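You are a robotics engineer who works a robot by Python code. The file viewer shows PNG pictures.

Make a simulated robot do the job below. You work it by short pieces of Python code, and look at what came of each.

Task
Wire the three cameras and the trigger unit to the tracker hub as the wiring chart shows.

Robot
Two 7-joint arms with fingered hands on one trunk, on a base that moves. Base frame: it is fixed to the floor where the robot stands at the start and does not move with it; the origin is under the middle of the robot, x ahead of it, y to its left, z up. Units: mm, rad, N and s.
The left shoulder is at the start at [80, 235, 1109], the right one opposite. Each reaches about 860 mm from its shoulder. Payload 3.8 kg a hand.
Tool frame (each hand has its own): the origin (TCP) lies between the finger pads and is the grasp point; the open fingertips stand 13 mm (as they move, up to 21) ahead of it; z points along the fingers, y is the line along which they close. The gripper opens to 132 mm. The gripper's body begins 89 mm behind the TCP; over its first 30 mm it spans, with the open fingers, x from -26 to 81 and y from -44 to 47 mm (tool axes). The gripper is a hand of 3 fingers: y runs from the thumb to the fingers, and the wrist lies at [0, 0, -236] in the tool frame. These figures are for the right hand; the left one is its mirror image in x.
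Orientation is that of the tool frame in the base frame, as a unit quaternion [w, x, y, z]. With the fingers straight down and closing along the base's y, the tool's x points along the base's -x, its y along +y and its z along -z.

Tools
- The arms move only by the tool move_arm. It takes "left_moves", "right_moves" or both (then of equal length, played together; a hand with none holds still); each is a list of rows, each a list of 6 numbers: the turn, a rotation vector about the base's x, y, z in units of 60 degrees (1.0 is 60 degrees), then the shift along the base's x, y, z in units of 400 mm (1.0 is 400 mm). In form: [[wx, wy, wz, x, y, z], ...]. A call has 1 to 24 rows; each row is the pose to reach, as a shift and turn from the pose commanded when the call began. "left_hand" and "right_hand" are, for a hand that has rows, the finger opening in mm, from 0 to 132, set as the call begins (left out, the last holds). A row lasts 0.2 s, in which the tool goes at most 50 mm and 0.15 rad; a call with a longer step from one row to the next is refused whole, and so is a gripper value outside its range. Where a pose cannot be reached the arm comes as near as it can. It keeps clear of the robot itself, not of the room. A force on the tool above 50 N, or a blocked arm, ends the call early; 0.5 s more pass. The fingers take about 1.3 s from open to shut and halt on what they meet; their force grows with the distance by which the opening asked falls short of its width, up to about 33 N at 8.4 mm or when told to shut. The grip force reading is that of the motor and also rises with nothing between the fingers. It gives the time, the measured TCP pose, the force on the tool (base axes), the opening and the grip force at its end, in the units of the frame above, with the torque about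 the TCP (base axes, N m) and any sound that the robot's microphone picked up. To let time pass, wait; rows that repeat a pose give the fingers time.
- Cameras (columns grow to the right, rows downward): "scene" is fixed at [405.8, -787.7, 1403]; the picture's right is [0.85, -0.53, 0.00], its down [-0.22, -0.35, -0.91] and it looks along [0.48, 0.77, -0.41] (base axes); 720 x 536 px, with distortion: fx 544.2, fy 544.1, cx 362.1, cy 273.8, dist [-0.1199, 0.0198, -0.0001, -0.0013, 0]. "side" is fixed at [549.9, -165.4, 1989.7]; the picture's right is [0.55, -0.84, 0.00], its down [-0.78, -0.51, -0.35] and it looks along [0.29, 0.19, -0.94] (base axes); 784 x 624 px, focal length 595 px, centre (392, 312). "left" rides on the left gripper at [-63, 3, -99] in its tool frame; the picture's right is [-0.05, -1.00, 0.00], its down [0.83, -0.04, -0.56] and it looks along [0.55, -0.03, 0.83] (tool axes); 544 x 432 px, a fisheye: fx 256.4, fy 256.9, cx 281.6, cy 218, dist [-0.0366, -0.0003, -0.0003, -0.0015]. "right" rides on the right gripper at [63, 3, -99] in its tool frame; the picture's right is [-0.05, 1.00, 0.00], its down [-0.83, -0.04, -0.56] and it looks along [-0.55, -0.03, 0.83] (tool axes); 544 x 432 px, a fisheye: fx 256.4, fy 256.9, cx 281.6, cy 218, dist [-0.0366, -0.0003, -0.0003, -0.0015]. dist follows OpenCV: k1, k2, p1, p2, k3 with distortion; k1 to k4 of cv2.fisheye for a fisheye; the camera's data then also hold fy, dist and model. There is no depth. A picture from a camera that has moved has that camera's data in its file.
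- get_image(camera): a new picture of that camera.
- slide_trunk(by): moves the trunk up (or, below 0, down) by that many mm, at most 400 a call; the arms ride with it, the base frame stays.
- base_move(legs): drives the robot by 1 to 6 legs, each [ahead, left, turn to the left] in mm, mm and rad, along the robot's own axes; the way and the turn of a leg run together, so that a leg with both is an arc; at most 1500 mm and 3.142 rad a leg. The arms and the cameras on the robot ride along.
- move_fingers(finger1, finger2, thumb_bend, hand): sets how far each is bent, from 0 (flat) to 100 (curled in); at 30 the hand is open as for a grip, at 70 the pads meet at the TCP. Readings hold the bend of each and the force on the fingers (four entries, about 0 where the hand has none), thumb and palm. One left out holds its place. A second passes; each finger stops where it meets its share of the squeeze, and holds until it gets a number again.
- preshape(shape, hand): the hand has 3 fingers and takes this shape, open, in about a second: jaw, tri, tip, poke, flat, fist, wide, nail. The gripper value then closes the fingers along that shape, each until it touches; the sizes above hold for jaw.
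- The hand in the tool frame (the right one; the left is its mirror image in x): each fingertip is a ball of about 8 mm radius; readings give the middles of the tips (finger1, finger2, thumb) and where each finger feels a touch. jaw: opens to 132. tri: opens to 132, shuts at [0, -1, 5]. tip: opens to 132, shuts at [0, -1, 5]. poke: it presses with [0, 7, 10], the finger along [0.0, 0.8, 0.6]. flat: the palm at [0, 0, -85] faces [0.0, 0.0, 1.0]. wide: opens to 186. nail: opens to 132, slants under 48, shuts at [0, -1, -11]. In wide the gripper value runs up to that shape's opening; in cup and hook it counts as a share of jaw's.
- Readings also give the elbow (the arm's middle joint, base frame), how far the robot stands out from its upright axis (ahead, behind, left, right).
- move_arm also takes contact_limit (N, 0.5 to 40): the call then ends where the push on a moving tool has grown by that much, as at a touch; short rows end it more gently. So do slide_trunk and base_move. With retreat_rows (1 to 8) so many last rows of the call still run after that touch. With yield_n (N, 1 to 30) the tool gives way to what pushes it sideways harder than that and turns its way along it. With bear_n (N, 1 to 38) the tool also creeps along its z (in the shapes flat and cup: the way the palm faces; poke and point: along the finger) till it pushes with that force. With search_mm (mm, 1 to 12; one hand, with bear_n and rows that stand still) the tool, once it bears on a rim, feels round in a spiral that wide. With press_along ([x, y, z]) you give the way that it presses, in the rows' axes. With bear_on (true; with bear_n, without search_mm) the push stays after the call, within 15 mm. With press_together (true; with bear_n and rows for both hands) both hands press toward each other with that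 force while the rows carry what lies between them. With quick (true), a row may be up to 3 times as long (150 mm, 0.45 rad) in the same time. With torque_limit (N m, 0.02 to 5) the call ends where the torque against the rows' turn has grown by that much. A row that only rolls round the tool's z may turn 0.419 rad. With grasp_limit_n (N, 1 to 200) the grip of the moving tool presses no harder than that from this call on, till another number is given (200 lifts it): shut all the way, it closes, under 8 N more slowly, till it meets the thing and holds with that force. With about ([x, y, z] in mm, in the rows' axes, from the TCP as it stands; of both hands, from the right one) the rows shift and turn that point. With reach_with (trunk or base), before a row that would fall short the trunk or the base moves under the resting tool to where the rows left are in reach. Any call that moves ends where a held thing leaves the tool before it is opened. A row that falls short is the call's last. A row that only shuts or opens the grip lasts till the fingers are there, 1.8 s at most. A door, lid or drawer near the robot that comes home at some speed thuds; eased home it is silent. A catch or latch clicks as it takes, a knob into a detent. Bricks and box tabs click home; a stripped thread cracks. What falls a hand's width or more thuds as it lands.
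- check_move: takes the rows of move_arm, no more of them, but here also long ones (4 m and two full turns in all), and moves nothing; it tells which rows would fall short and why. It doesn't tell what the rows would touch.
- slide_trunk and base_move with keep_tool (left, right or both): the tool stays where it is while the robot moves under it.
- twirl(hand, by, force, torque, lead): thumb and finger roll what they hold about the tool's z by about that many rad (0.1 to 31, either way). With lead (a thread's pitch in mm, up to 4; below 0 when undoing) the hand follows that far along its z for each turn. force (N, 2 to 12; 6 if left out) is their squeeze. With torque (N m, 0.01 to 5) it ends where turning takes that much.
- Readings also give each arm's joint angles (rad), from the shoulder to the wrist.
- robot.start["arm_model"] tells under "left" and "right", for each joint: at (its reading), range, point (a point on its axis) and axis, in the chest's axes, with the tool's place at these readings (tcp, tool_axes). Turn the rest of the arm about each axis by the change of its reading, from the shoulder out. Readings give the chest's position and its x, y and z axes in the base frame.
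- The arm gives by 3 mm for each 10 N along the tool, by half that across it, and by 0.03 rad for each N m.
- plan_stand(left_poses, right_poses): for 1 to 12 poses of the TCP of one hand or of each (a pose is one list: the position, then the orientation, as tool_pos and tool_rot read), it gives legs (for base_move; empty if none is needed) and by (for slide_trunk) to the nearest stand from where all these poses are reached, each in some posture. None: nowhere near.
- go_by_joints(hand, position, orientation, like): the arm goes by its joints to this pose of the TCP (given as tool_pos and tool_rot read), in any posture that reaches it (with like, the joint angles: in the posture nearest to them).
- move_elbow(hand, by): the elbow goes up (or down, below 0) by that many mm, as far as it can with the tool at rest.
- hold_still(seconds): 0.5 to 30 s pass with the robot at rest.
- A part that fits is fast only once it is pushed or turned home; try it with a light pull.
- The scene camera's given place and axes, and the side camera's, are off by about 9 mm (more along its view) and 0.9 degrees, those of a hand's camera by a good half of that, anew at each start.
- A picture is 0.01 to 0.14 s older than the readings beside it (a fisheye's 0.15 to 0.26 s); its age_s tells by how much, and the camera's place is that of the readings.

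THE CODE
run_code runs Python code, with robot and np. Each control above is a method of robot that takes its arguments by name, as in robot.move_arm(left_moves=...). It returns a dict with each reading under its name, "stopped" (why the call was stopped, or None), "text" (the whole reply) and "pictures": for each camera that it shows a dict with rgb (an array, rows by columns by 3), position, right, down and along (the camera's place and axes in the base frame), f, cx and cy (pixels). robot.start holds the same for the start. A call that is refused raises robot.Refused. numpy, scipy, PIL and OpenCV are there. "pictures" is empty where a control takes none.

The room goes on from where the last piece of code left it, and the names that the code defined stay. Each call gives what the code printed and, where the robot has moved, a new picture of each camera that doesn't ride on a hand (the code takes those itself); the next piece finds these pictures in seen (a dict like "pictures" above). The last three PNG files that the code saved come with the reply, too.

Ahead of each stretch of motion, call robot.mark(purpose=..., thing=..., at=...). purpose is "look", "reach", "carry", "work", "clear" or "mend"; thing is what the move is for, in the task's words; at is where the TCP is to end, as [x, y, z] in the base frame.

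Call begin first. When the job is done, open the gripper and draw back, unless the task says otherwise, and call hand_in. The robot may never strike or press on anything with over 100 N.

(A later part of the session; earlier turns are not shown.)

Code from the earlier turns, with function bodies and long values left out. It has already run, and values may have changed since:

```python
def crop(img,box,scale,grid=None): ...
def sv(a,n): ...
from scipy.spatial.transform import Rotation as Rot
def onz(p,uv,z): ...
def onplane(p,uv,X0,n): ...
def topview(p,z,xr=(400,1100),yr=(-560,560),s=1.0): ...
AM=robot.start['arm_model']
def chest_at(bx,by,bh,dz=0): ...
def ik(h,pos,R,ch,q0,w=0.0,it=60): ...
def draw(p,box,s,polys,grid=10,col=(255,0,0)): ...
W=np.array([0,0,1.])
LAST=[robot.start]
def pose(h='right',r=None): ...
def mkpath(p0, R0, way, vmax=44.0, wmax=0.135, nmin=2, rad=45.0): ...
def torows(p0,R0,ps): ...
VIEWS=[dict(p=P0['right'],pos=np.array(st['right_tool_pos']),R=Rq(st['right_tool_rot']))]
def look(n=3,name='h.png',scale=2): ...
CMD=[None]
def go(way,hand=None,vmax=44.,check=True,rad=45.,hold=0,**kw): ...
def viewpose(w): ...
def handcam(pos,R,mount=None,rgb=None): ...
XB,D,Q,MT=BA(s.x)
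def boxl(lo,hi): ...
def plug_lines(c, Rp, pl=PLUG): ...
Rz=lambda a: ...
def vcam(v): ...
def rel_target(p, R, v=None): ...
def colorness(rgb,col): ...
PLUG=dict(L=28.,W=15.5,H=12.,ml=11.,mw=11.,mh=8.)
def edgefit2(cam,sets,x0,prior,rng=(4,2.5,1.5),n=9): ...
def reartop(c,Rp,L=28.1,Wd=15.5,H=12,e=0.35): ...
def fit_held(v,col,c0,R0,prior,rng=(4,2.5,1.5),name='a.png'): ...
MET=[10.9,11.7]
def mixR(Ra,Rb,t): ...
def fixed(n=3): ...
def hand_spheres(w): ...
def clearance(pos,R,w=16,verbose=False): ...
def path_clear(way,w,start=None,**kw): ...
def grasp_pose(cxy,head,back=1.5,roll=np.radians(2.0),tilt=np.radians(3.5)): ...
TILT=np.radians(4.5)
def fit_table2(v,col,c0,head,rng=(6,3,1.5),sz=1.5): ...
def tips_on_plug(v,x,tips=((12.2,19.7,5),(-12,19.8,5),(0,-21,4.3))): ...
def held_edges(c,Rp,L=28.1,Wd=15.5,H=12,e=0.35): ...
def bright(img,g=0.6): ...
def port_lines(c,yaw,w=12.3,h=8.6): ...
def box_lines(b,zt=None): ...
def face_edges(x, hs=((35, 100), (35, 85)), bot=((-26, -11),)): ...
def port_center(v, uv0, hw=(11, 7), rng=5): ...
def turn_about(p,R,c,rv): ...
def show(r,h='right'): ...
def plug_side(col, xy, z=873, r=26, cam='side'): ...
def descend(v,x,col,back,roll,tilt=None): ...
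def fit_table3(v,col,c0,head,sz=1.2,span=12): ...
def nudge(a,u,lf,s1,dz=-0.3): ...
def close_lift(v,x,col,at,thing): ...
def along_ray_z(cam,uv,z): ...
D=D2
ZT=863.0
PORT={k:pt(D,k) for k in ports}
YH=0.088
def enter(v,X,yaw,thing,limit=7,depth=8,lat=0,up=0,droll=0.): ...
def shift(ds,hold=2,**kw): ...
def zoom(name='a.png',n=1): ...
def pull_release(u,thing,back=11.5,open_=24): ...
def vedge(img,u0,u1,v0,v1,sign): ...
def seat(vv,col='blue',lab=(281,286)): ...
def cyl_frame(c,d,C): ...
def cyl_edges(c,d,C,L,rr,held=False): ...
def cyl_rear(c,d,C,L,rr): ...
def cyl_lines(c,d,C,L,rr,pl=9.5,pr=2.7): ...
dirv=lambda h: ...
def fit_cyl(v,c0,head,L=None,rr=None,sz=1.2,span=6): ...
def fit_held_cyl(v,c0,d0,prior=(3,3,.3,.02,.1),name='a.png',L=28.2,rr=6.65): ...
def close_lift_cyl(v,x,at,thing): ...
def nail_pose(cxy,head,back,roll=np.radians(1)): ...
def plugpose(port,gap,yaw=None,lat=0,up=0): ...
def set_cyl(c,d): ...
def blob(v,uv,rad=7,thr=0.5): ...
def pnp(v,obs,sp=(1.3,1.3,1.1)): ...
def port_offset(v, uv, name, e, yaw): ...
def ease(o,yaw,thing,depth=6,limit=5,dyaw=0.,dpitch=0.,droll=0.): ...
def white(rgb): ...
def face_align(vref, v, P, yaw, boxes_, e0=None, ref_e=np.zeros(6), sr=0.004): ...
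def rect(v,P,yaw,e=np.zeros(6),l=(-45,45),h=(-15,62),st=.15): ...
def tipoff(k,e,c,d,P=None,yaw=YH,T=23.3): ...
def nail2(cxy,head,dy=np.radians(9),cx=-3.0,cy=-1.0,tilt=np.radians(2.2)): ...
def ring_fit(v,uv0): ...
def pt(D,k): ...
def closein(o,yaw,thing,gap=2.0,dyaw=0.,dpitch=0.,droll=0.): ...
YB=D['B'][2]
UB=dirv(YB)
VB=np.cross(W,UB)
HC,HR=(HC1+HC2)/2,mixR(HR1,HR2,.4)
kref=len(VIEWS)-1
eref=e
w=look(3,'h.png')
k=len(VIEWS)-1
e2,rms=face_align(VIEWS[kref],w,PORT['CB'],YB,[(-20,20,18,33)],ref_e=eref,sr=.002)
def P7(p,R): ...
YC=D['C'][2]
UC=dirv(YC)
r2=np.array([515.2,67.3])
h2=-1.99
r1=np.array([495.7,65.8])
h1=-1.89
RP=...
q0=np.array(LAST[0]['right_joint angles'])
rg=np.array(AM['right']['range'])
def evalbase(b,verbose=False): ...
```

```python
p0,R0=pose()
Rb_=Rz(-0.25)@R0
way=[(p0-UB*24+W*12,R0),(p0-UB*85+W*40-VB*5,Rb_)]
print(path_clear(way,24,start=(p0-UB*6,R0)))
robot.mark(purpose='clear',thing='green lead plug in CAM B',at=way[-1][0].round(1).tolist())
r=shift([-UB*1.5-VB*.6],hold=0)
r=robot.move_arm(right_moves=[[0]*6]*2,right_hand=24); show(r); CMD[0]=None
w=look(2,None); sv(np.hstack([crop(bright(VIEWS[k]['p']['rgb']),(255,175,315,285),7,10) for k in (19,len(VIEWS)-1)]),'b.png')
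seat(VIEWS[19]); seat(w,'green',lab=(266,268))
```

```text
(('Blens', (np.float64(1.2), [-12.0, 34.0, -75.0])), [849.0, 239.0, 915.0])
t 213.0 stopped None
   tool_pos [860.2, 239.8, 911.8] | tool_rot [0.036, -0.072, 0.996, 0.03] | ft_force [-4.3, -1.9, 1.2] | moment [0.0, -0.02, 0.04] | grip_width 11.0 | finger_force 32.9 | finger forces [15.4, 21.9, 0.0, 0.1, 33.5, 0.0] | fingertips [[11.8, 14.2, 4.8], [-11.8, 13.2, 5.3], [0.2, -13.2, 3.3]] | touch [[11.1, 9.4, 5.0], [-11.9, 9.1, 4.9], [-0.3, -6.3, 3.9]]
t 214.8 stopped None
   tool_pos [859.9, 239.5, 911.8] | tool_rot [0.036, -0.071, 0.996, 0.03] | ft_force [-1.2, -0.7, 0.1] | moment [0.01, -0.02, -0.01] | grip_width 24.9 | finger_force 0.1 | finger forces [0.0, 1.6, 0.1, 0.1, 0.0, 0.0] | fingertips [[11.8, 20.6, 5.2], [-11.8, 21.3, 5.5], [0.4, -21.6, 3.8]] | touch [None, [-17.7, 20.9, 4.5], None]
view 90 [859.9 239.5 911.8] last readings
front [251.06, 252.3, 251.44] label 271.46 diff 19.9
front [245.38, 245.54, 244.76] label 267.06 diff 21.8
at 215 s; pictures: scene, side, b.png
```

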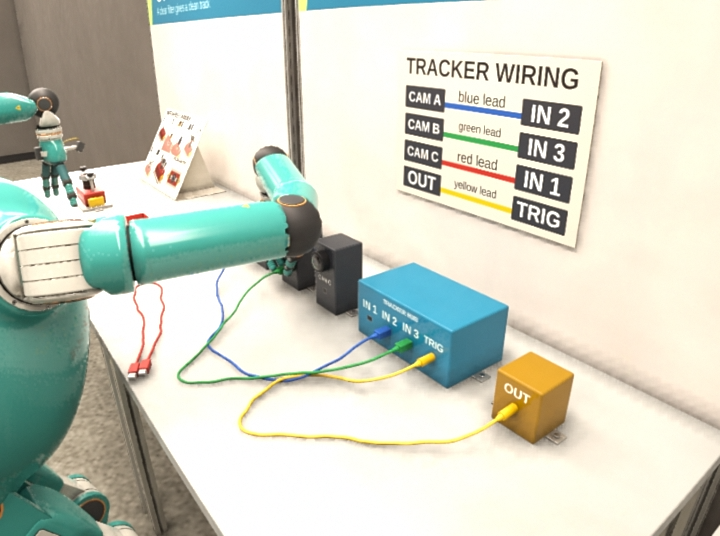

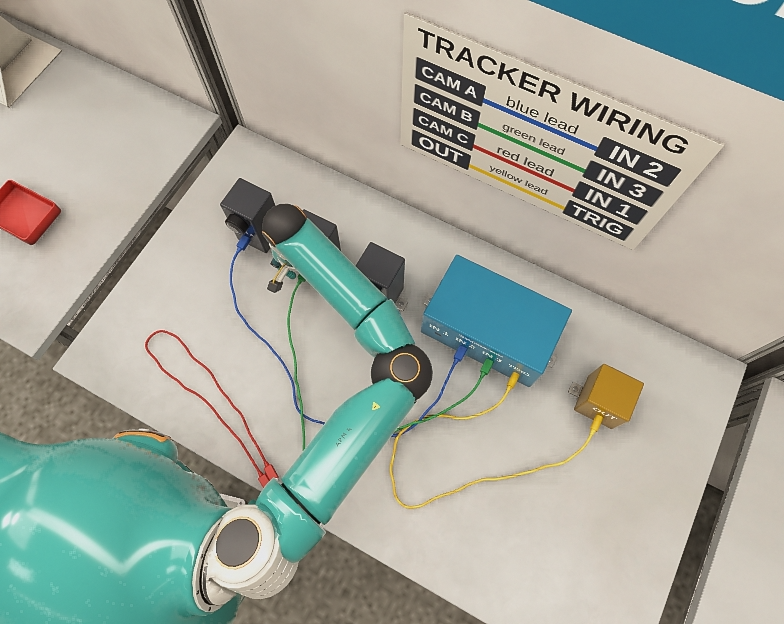

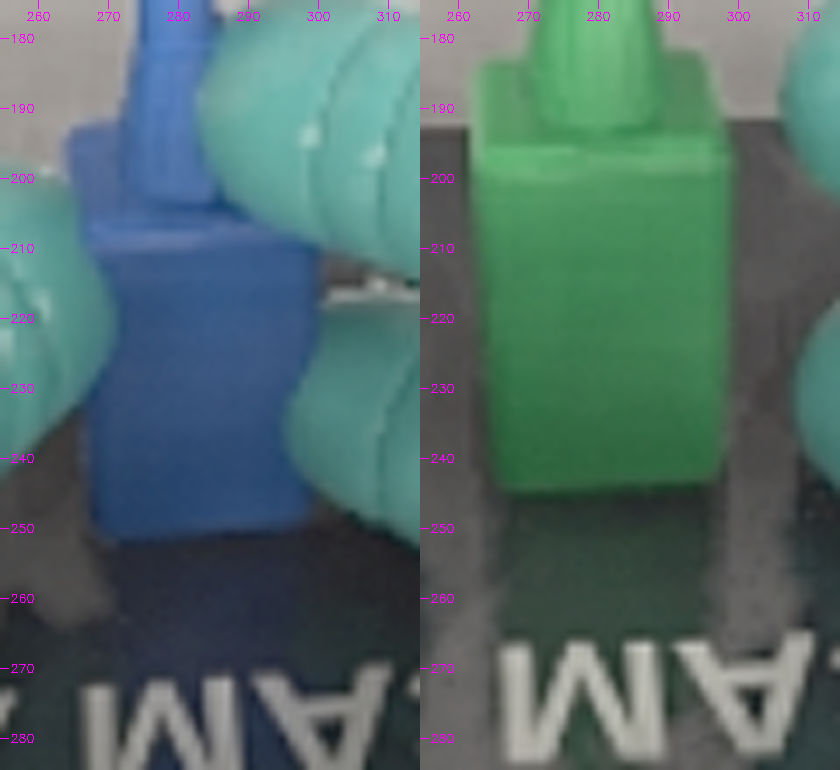

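```python
def gap_of(w,P,yaw,uvf,uvl,hl):
    cam=vcam(w); u=dirv(yaw); L=onplane(cam,uvl,P,u); dz=(L[2]-P[2])-hl
    F=onz(cam,uvf,P[2]+6+dz); return round(float((P-F)@u),2),round(float(L[2]-P[2]),2)
# label's foot over the port, from the reference view at CAM B
pos,R=viewpose(VIEWS[85]); cam=handcam(pos+eref[:3],Rot.from_rotvec(eref[3:]).as_matrix()@R)
g=colorness(VIEWS[85]['p']['rgb'],'gray'); 
def prof(w,u0,u1,v0,v1,ch): 
    a=w['p']['rgb'][v0:v1,u0:u1].astype(float).mean(1); return a.round().astype(int).T.tolist()
print('85',prof(VIEWS[85],270,273,285,297,0)[1])
for k,uu in ((17,266),(19,267),(89,266),(90,266)):
    print(k,'label',prof(VIEWS[k],uu,uu+3,260,277,0)[1])
    print('   front',prof(VIEWS[k],272,288,238,256,0))
```

```text
85 [32, 31, 31, 32, 34, 31, 28, 43, 62, 61, 61, 63]
17 label [16, 17, 18, 19, 16, 23, 50, 93, 89, 86, 83, 83, 86, 88, 89, 88, 88]
   front [[15, 15, 16, 20, 34, 39, 11, 11, 11, 12, 12, 12, 12, 12, 12, 12, 12, 13], [34, 34, 33, 34, 41, 42, 12, 11, 11, 12, 12, 13, 14, 14, 15, 16, 15, 16], [70, 68, 66, 61, 58, 50, 15, 14, 15, 17, 18, 19, 20, 22, 23, 24, 24, 25]]
19 label [32, 30, 26, 20, 15, 15, 16, 16, 19, 19, 17, 17, 28, 78, 96, 91, 90]
   front [[15, 15, 15, 13, 13, 13, 12, 13, 13, 12, 13, 14, 14, 11, 10, 11, 12, 12], [32, 32, 32, 31, 30, 30, 30, 30, 30, 30, 30, 30, 26, 19, 14, 13, 14, 14], [65, 64, 63, 62, 61, 61, 61, 61, 61, 61, 61, 59, 51, 36, 23, 19, 19, 20]]
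89 label [19, 19, 19, 19, 16, 15, 42, 98, 95, 91, 89, 88, 90, 93, 94, 94, 93]
   front [[15, 15, 14, 15, 16, 17, 7, 9, 10, 12, 12, 12, 12, 12, 12, 12, 12, 12], [58, 57, 56, 57, 54, 45, 23, 16, 14, 15, 17, 19, 20, 21, 21, 21, 22, 22], [26, 25, 24, 25, 26, 25, 12, 12, 13, 14, 15, 16, 16, 16, 16, 16, 16, 16]]
90 label [34, 34, 32, 31, 31, 29, 42, 76, 114, 116, 111, 103, 100, 98, 98, 98, 95]
   front [[16, 16, 16, 16, 17, 18, 15, 10, 10, 12, 13, 13, 14, 15, 17, 18, 18, 18], [57, 56, 56, 55, 54, 51, 39, 24, 17, 17, 19, 20, 22, 25, 27, 28, 29, 29], [27, 26, 25, 25, 26, 26, 21, 14, 13, 15, 16, 17, 18, 19, 21, 22, 23, 23]]
at 215 s; pictures: none, as the robot has not moved
```

```python
p0,R0=pose()
robot.mark(purpose='work',thing='green lead plug into CAM B',at=(p0-UB*2).round(1).tolist())
r=shift([-UB*2,-UB*3.6],hold=1)
r=robot.move_arm(right_moves=[[0]*6]*2,right_hand=0); show(r)
r=shift([UB*d for d in np.arange(1.5,10.6,1.5)],hold=1,contact_limit=18)
w=look(3,None); sv(np.hstack([crop(bright(VIEWS[k]['p']['rgb']),(255,175,315,285),7,10) for k in (19,len(VIEWS)-1)]),'b.png')
print('label',prof(w,267,270,260,277,0)[1]); print('front',prof(w,272,288,238,256,0)[1])
```

```text
t 215.8 stopped None
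   tool_pos [857.6, 239.0, 910.9] | tool_rot [0.036, -0.071, 0.996, 0.03] | ft_force [-0.2, 0.5, 0.0] | moment [-0.01, -0.03, -0.06] | grip_width 23.8 | finger_force 0.0 | finger forces [0.0, 0.0, 0.0, 0.1, 0.0, 0.1] | fingertips [[11.8, 20.6, 5.2], [-12.1, 19.7, 5.7], [0.4, -21.6, 3.8]] | touch None
t 217.2 stopped None
   tool_pos [856.6, 240.0, 910.6] | tool_rot [0.036, -0.072, 0.996, 0.03] | ft_force [-1.3, 1.6, 0.5] | moment [0.0, 0.02, 0.07] | grip_width 12.6 | finger_force 32.6 | finger forces [13.6, 16.2, 0.1, 0.0, 28.7, 0.0] | fingertips [[11.8, 13.3, 4.7], [-11.9, 13.1, 5.5], [-0.3, -13.1, 3.5]] | touch [[8.2, 9.4, 4.1], [-10.9, 8.2, 5.7], [-0.3, -6.7, 3.4]]
t 219.2 stopped stopped in row 7 (right hand): the force on the tool changed by as much as was asked; the commanded pose now lies on the row's line, as far along as the tool got
   tool_pos [857.3, 241.2, 909.8] | tool_rot [0.028, -0.073, 0.997, 0.027] | ft_force [-6.4, -1.8, 0.6] | moment [0.0, -0.01, 0.07] | grip_width 12.6 | finger_force 32.9 | finger forces [15.1, 15.6, 0.0, 0.0, 30.0, 0.0] | fingertips [[11.8, 13.3, 4.7], [-11.9, 13.1, 5.5], [-0.3, -13.1, 3.5]] | touch [[7.8, 9.0, 3.8], [-11.4, 8.3, 4.9], [0.0, -8.8, 3.3]]
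   stopped in row 7 (right hand): the force on the tool changed by as much as was asked; the commanded pose now lies on the row's line, as far along as the tool got
view 91 [857.3 241.2 909.8] last readings
label [17, 18, 18, 19, 19, 19, 19, 20, 20, 20, 21, 21, 23, 22, 34, 51, 55]
front [64, 62, 60, 59, 58, 56, 54, 53, 51, 50, 48, 48, 47, 45, 34, 21, 14, 14]
at 219 s; pictures: scene, side, b.png
```

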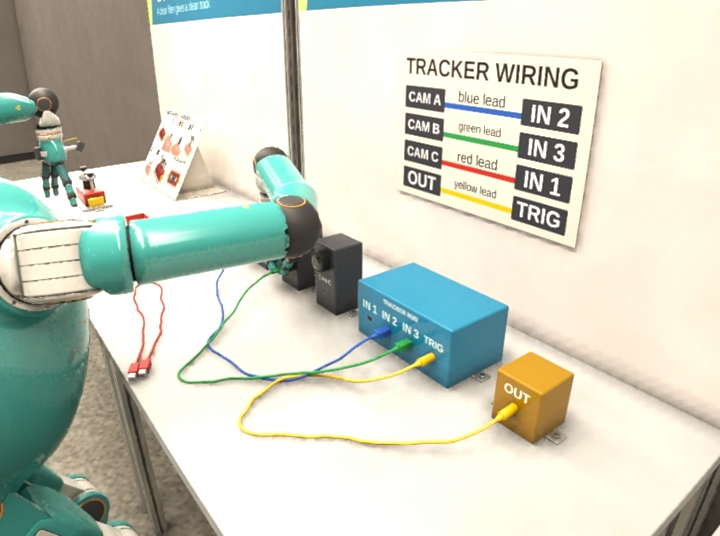

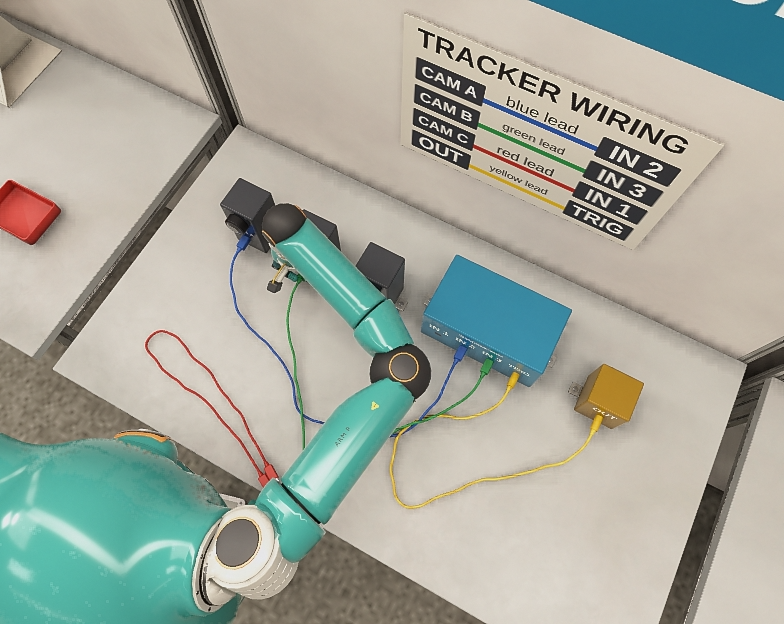

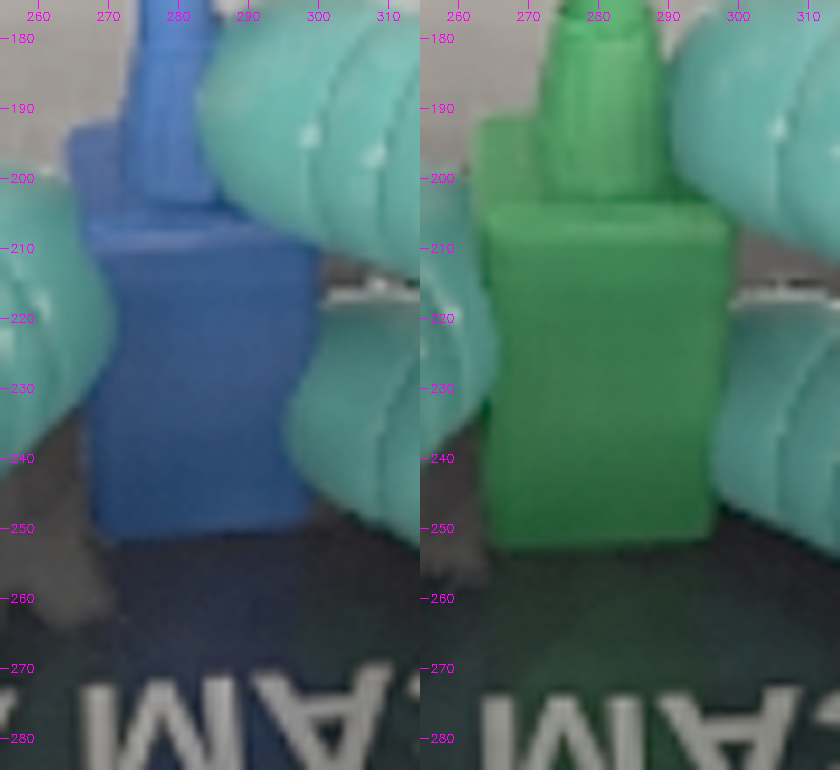

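```python
p0,R0=pose()
robot.mark(purpose='clear',thing='green lead plug in CAM B',at=(p0-UB*85+W*40).round(1).tolist())
r=shift([-UB*2-VB*.4],hold=0)
r=robot.move_arm(right_moves=[[0]*6]*2,right_hand=24); show(r); CMD[0]=None
w=look(2,None); sv(crop(bright(w['p']['rgb']),(235,175,335,295),7,10),'b.png')
p0,R0=pose()
way=[(p0-UB*24+W*13,R0),(p0-UB*90+W*45,Rz(-0.3)@R0)]
print(path_clear(way,24))
r=go(way,vmax=36,rad=20)
robot.mark(purpose='reach',thing='red lead',at=[535,108,876])
r=robot.base_move(legs=[[-64,-125,-0.193]]); show(r); CMD[0]=None
print([l for l in r['text'].split('\n') if l.startswith(('robot x','left_tool_pos','chest'))])
fixed(4)
sv(topview(Q['side'],ZT+6,xr=(450,750),yr=(-60,260),s=3.2),'a.png')
```

```text
t 219.6 stopped None
   tool_pos [856.9, 241.0, 910.0] | tool_rot [0.034, -0.072, 0.996, 0.029] | ft_force [-2.0, 1.3, 0.1] | moment [0.04, 0.04, 0.05] | grip_width 12.6 | finger_force 32.6 | finger forces [14.2, 16.3, 0.1, 0.1, 28.4, 0.0] | fingertips [[11.2, 12.0, 4.3], [-11.9, 13.1, 5.5], [-0.3, -13.1, 3.5]] | touch [[7.8, 9.4, 4.0], [-10.8, 8.5, 5.1], [-0.4, -7.2, 3.4]]
t 221.0 stopped None
   tool_pos [858.2, 239.4, 909.9] | tool_rot [0.034, -0.07, 0.997, 0.029] | ft_force [0.9, 0.2, -0.1] | moment [0.02, 0.04, 0.0] | grip_width 23.9 | finger_force 0.0 | finger forces [0.0, 0.0, 0.1, 0.0, 0.0, 0.0] | fingertips [[11.4, 18.8, 5.5], [-12.4, 19.6, 4.9], [-0.9, -20.6, 4.5]] | touch None
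view 92 [858.2 239.4 909.9] last readings
(('Blens', (np.float64(-0.7), [-12.0, 34.0, -75.0])), [854.0, 239.0, 912.0])
t 222.4 stopped None
   tool_pos [769.1, 229.3, 955.0] | tool_rot [0.041, 0.079, 0.996, 0.023] | ft_force [0.2, -0.2, 0.3] | moment [-0.02, -0.01, 0.02] | grip_width 23.9 | finger_force 0.2 | finger forces [0.0, 0.0, 0.1, 0.1, 0.1, 0.0] | fingertips [[11.8, 20.2, 5.3], [-12.4, 19.6, 4.9], [-0.9, -20.6, 4.5]] | touch None
t 224.5 stopped None
   tool_pos [728.0, 4.0, 954.9] | tool_rot [0.042, 0.174, 0.984, 0.021] | ft_force [0.5, -0.1, -0.6] | moment [-0.01, 0.0, 0.0] | grip_width 23.9 | finger_force 0.1 | finger forces [0.0, 0.0, 0.0, 0.0, 0.1, 0.1] | fingertips [[11.8, 20.2, 5.3], [-12.4, 19.6, 4.9], [-0.9, -20.6, 4.5]] | touch None
['left_tool_pos: [535.5, 553.7, 1019.6]', 'robot x, y, heading: [249.2, 47.5, 0.092]', 'chest position: [279.0, 50.1, 1111.4]', 'chest axes: [[0.9207, 0.0836, -0.3812], [-0.0902, 0.9959, 0.0004], [0.3796, 0.034, 0.9245]]']
at 224 s; pictures: scene, side, b.png, a.png
```

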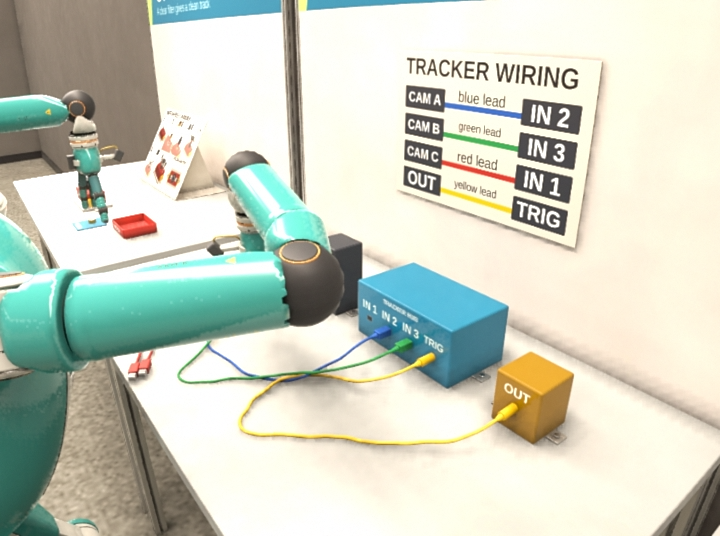

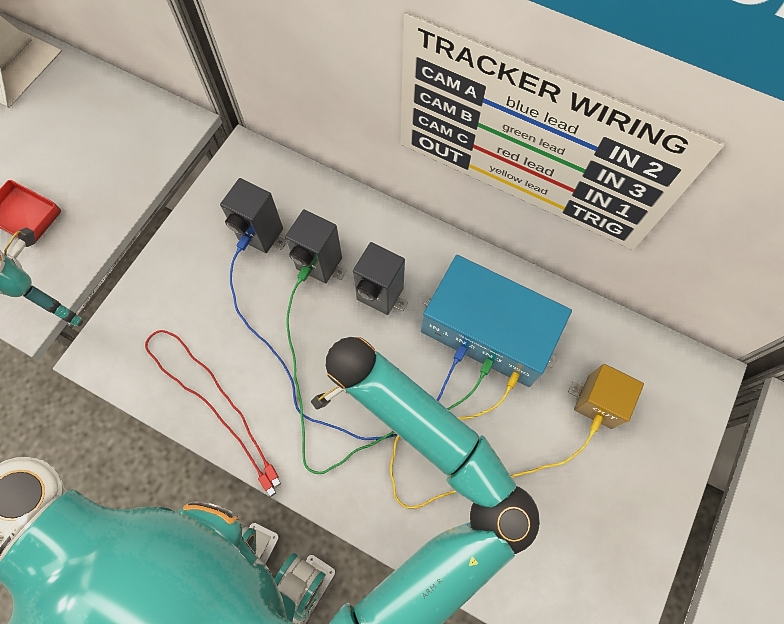

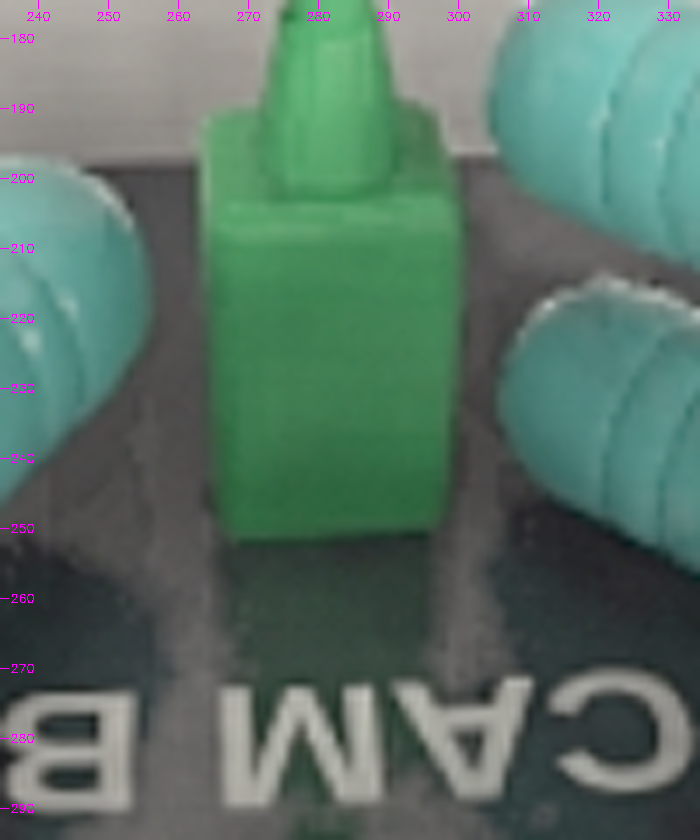

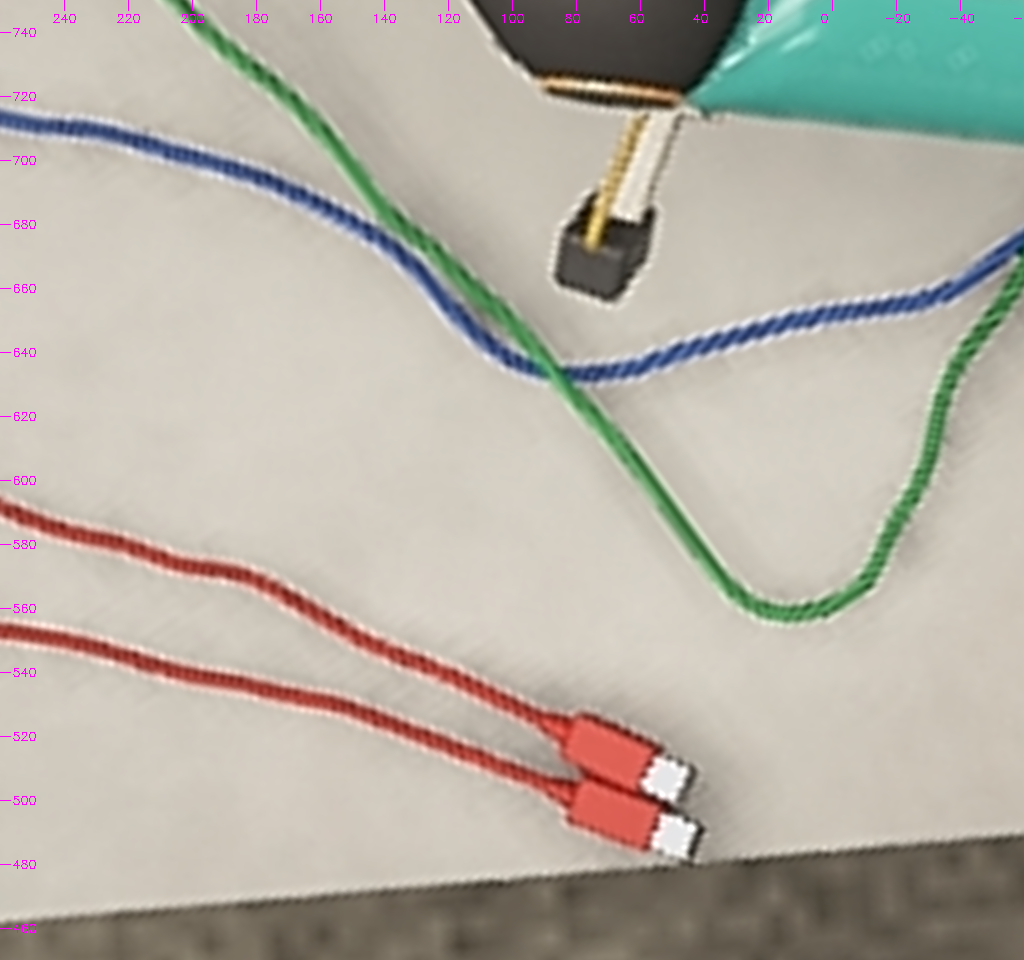

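```python
hc=-1.98; cg=np.array([533.5,109.5])
pg,Rg=grasp_pose(cg,hc,0,tilt=TILT,roll=np.radians(1)); p0,R0=pose()
way=[(pg+np.array([45,-10,45]),mixR(R0,Rg,.85)),(pg+W*22,Rg)]
ps=mkpath(p0,R0,way); print(len(ps))
c=robot.check_move(right_moves=torows(p0,R0,ps+[(pg,Rg),grasp_pose(r1,h1,2,tilt=TILT)]))['text']; print(c)
assert 'every row is in reach' in c
robot.mark(purpose='reach',thing='red lead',at=pg.round(1).tolist())
r=go(way,hand=7,hold=3)
v=look(3,'h.png')
cc=vcam(v); sv(topview(cc,ZT+2.3,xr=(470,610),yr=(30,170),s=6.5),'a.png')
```

```text
15
every row is in reach
right fingertips at the last pose, as now bent (base frame): [[520.0, 74.0, 871.0], [513.0, 51.0, 872.0], [477.0, 76.0, 871.0]]
t 228.2 stopped None
   tool_pos [533.0, 110.9, 898.0] | tool_rot [0.028, 0.835, 0.549, -0.027] | ft_force [0.0, 0.4, -0.8] | moment [0.01, 0.02, -0.03] | grip_width 6.7 | finger_force 0.1 | finger forces [0.1, 0.0, 0.1, 0.0, 0.1, 0.1] | fingertips [[12.2, 11.0, 4.9], [-12.1, 11.5, 4.3], [0.6, -11.4, 4.0]] | touch None
view 93 [533.  110.9 898. ] last readings
at 228 s; pictures: scene, side, h.png, a.png
```

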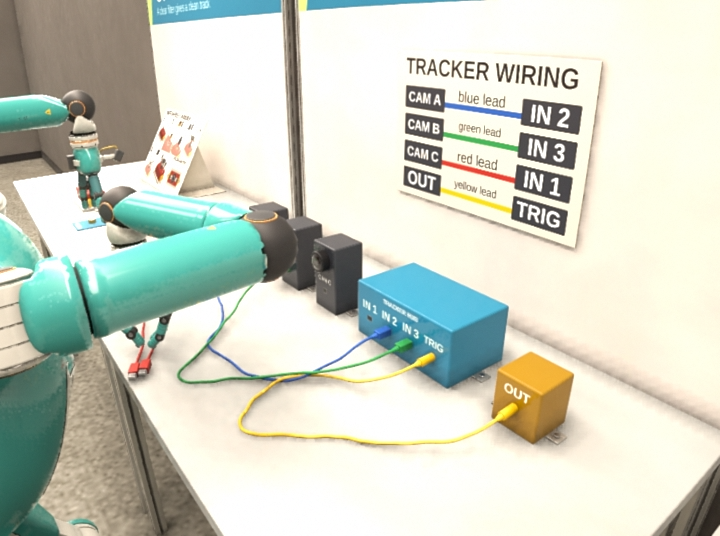

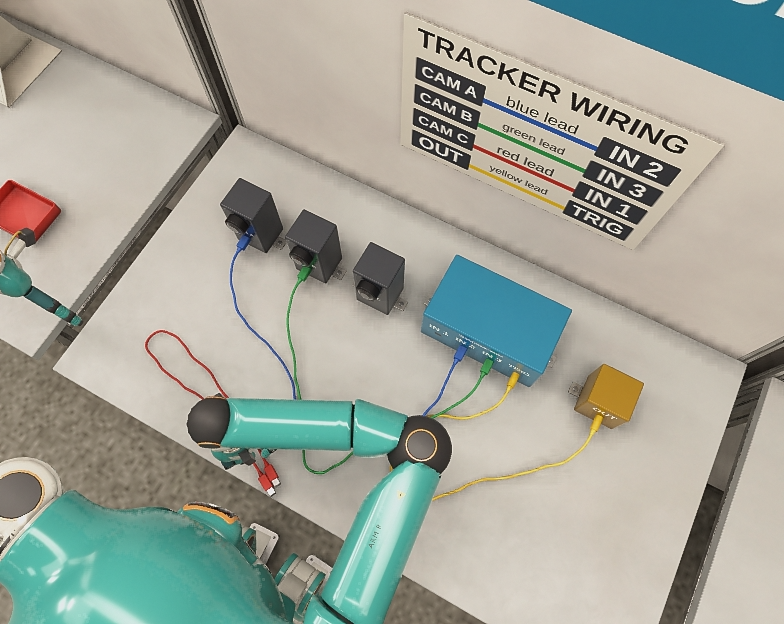

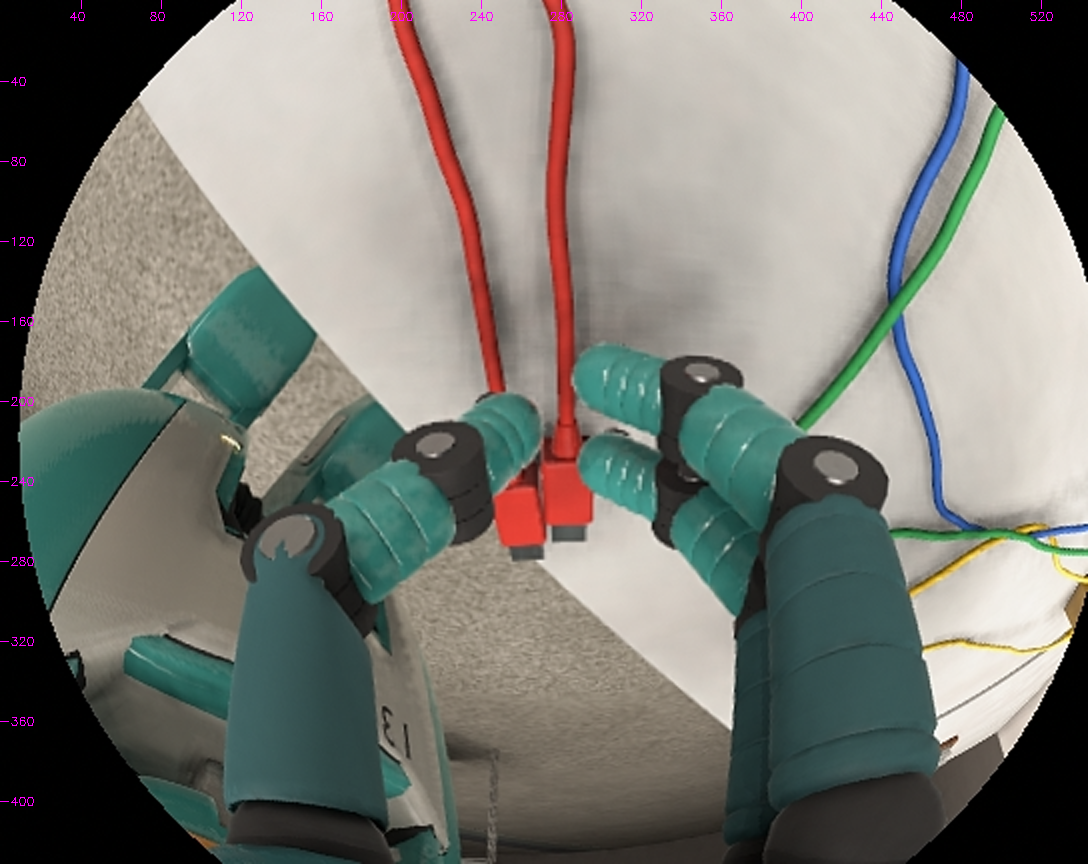

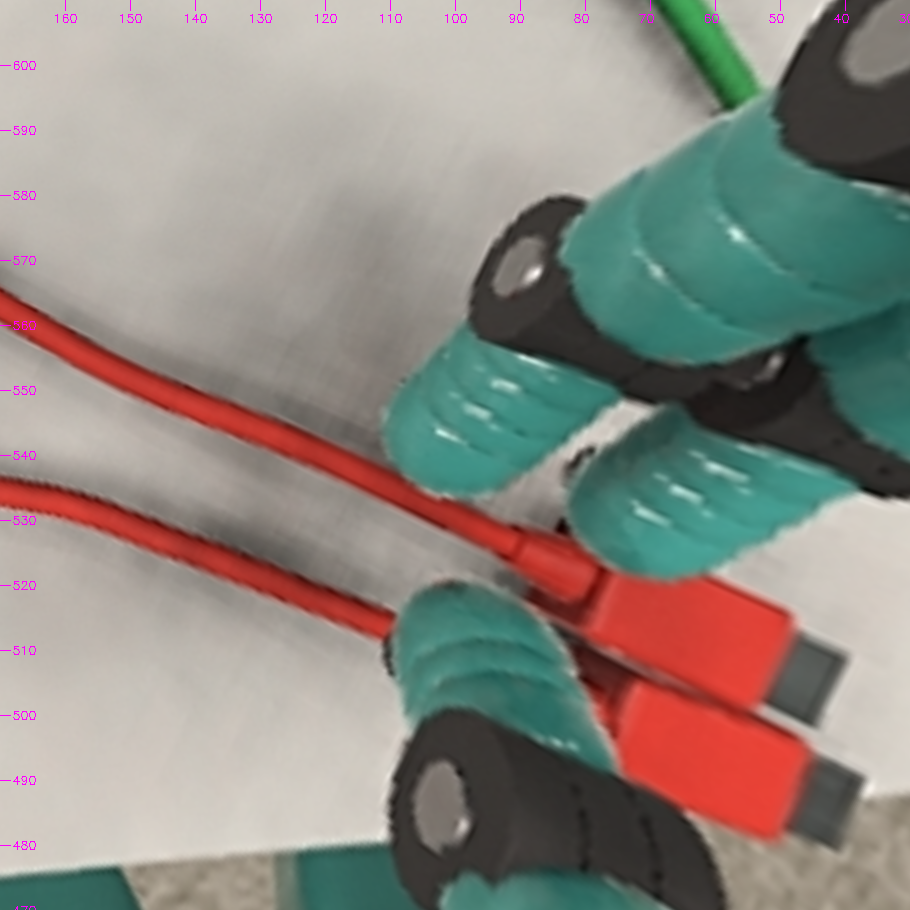

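```python
pg,Rg=grasp_pose(np.array([537.0,109.4]),hc,0,tilt=TILT,roll=np.radians(1))
r=go([rel_target(pg+W*10,Rg,v),rel_target(pg-W*3,Rg,v)],vmax=6,rad=6,contact_limit=2.5,hold=1)
w=look(2,'b.png')
p0,R0=pose(); lf=np.cross(W,dirv(hc))
if r['stopped'] and p0[2]<878.2:
    pe_=p0+np.array([34,2,0.7])
    robot.mark(purpose='mend',thing='red lead',at=pe_.round(1).tolist())
    r=go([(p0+lf*7+W*.7,Rz(np.radians(11))@R0),(pe_,Rz(np.radians(21))@R0)],vmax=20,rad=8,hold=3) if False else None
    ps=[(p0+(pe_-p0)*t+W*.7*(1-t),Rz(np.radians(a_))@R0) for t,a_ in((.04,2.5),(.12,6.5),(.25,11),(.42,15),(.6,18),(.78,20),(.92,21),(1,21),(1,21),(1,21))]
    r=robot.move_arm(right_moves=torows(p0,R0,ps),contact_limit=5); show(r); CMD[0]=None
    v=look(3,'h.png')
    cc=vcam(v); sv(topview(cc,ZT+12,xr=(470,630),yr=(10,170),s=6),'a.png')
```

```text
t 230.3 stopped stopped in row 8 (right hand): the force on the tool changed by as much as was asked; the commanded pose now lies on the row's line, as far along as the tool got
   tool_pos [538.1, 109.2, 875.7] | tool_rot [0.03, 0.837, 0.546, -0.03] | ft_force [0.3, 0.7, 0.6] | moment [-0.01, -0.01, 0.01] | grip_width 6.9 | finger_force 0.0 | finger forces [0.5, 0.1, 0.1, 0.0, 0.0, 0.1] | fingertips [[12.2, 11.0, 4.9], [-12.1, 11.5, 4.3], [0.6, -11.4, 4.0]] | touch [[15.9, 9.6, 14.7], None, None]
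   stopped in row 8 (right hand): the force on the tool changed by as much as was asked; the commanded pose now lies on the row's line, as far along as the tool got
view 94 [538.1 109.2 875.7] last readings
t 232.5 stopped None
   tool_pos [572.4, 112.1, 875.7] | tool_rot [0.034, 0.725, 0.688, -0.025] | ft_force [0.6, -0.1, 0.2] | moment [0.0, 0.01, 0.02] | grip_width 6.9 | finger_force 0.1 | finger forces [0.2, 0.0, 0.0, 0.0, 0.0, 0.1] | fingertips [[12.2, 11.0, 4.9], [-12.1, 11.5, 4.3], [0.6, -11.4, 4.0]] | touch [[16.6, 9.6, 14.7], None, None]
view 95 [572.4 112.1 875.7] last readings
at 233 s; pictures: scene, side, b.png, h.png, a.png
```

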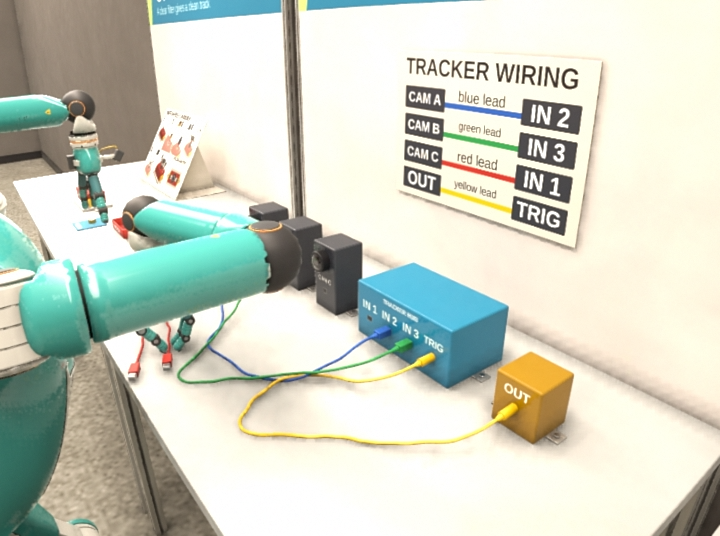

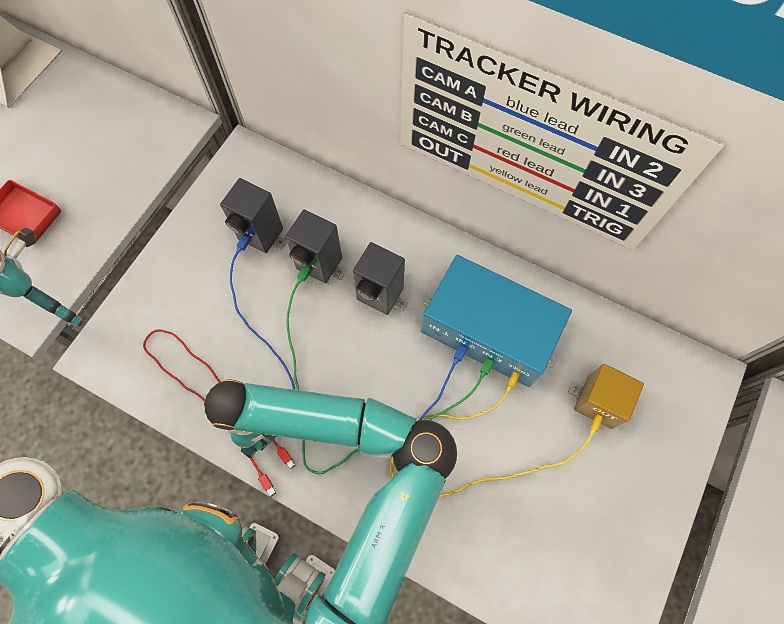

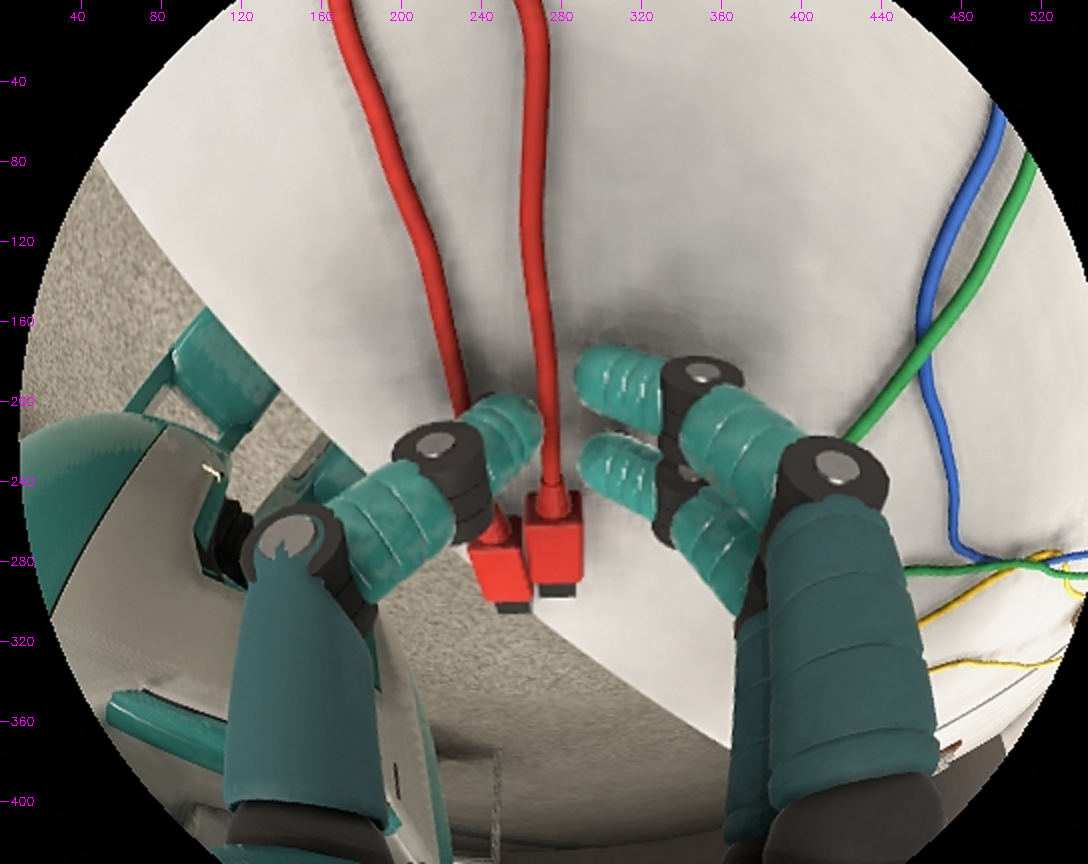

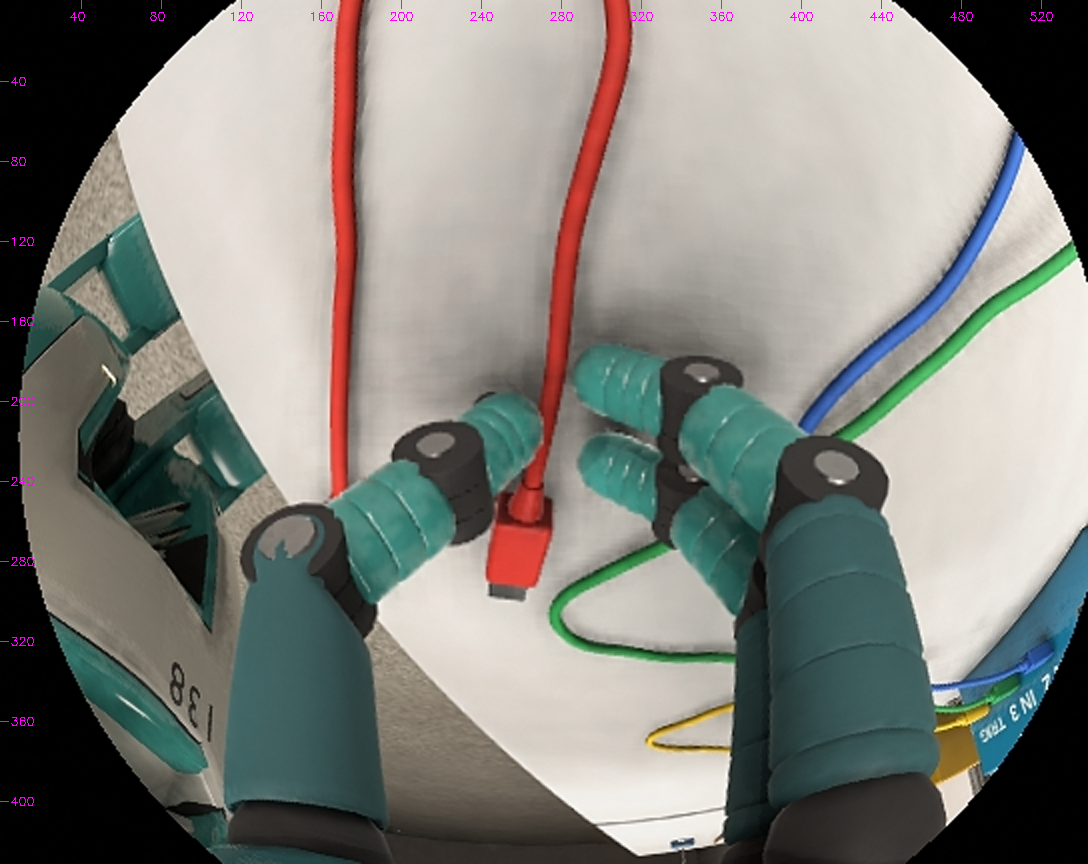

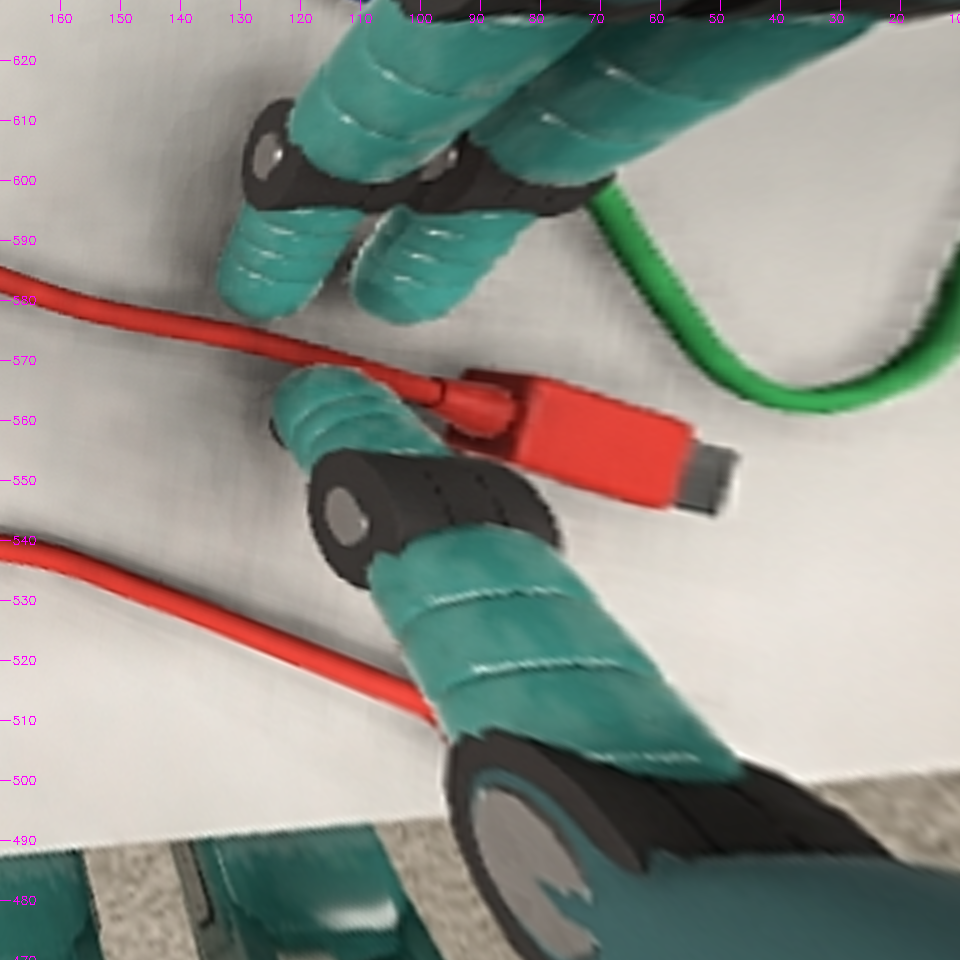

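```python
x,e=fit_table3(v,'red',np.array([556.7,69]),-1.85,span=6); print(x,e)
pg,Rg=grasp_pose(x[:2],x[2],2.0,tilt=TILT,roll=np.radians(1)); u=dirv(x[2]); print(pg)
assert e<0.6 and np.linalg.norm(x[:2]-[556.7,69])<4
pm,Rm=viewpose(v); pg[2]=pm[2]
robot.mark(purpose='reach',thing='red lead plug for CAM C',at=pg.round(1).tolist())
r=go([rel_target(pg-u*33+W*2.5,mixR(Rm,Rg,.7),v),rel_target(pg-u*14+W*2.5,Rg,v),rel_target(pg+W*0.3,Rg,v)],hand=24,vmax=13,rad=8,hold=3,contact_limit=4)
v=look(3,'h.png')
x,e=fit_table3(v,'red',x[:2],x[2],span=6); print(x,e)
a,u_,lf_=tips_on_plug(v,x)
cc=vcam(v); sv(draw(cc,(220,140,370,280),6,plug_lines(np.r_[x[:2],ZT+6+x[3]],Rz(x[2]),dict(PLUG,ml=MET[0],mw=MET[1])),10),'a.png')
```

```text
[556.28  70.93  -1.88   1.46] 0.28393411298483995
[557.39  73.08 876.19]
t 235.1 stopped None
   tool_pos [556.5, 72.5, 877.1] | tool_rot [0.029, 0.804, 0.593, -0.027] | ft_force [-0.3, 0.1, -0.2] | moment [-0.03, -0.01, 0.03] | grip_width 23.8 | finger_force 0.1 | finger forces [0.1, 0.1, 0.0, 0.1, 0.0, 0.0] | fingertips [[11.7, 19.9, 4.8], [-11.9, 19.9, 5.0], [-0.6, -20.9, 4.1]] | touch None
view 96 [556.5  72.5 877.1] last readings
[555.91  68.75  -1.87  -0.18] 0.16854252043370338
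rear,front,thumb: from front / side / height [[30.0, 20.0, 8.2], [5.9, 20.0, 10.1], [17.9, -20.8, 9.1]]
at 235 s; pictures: scene, side, h.png, a.png
```

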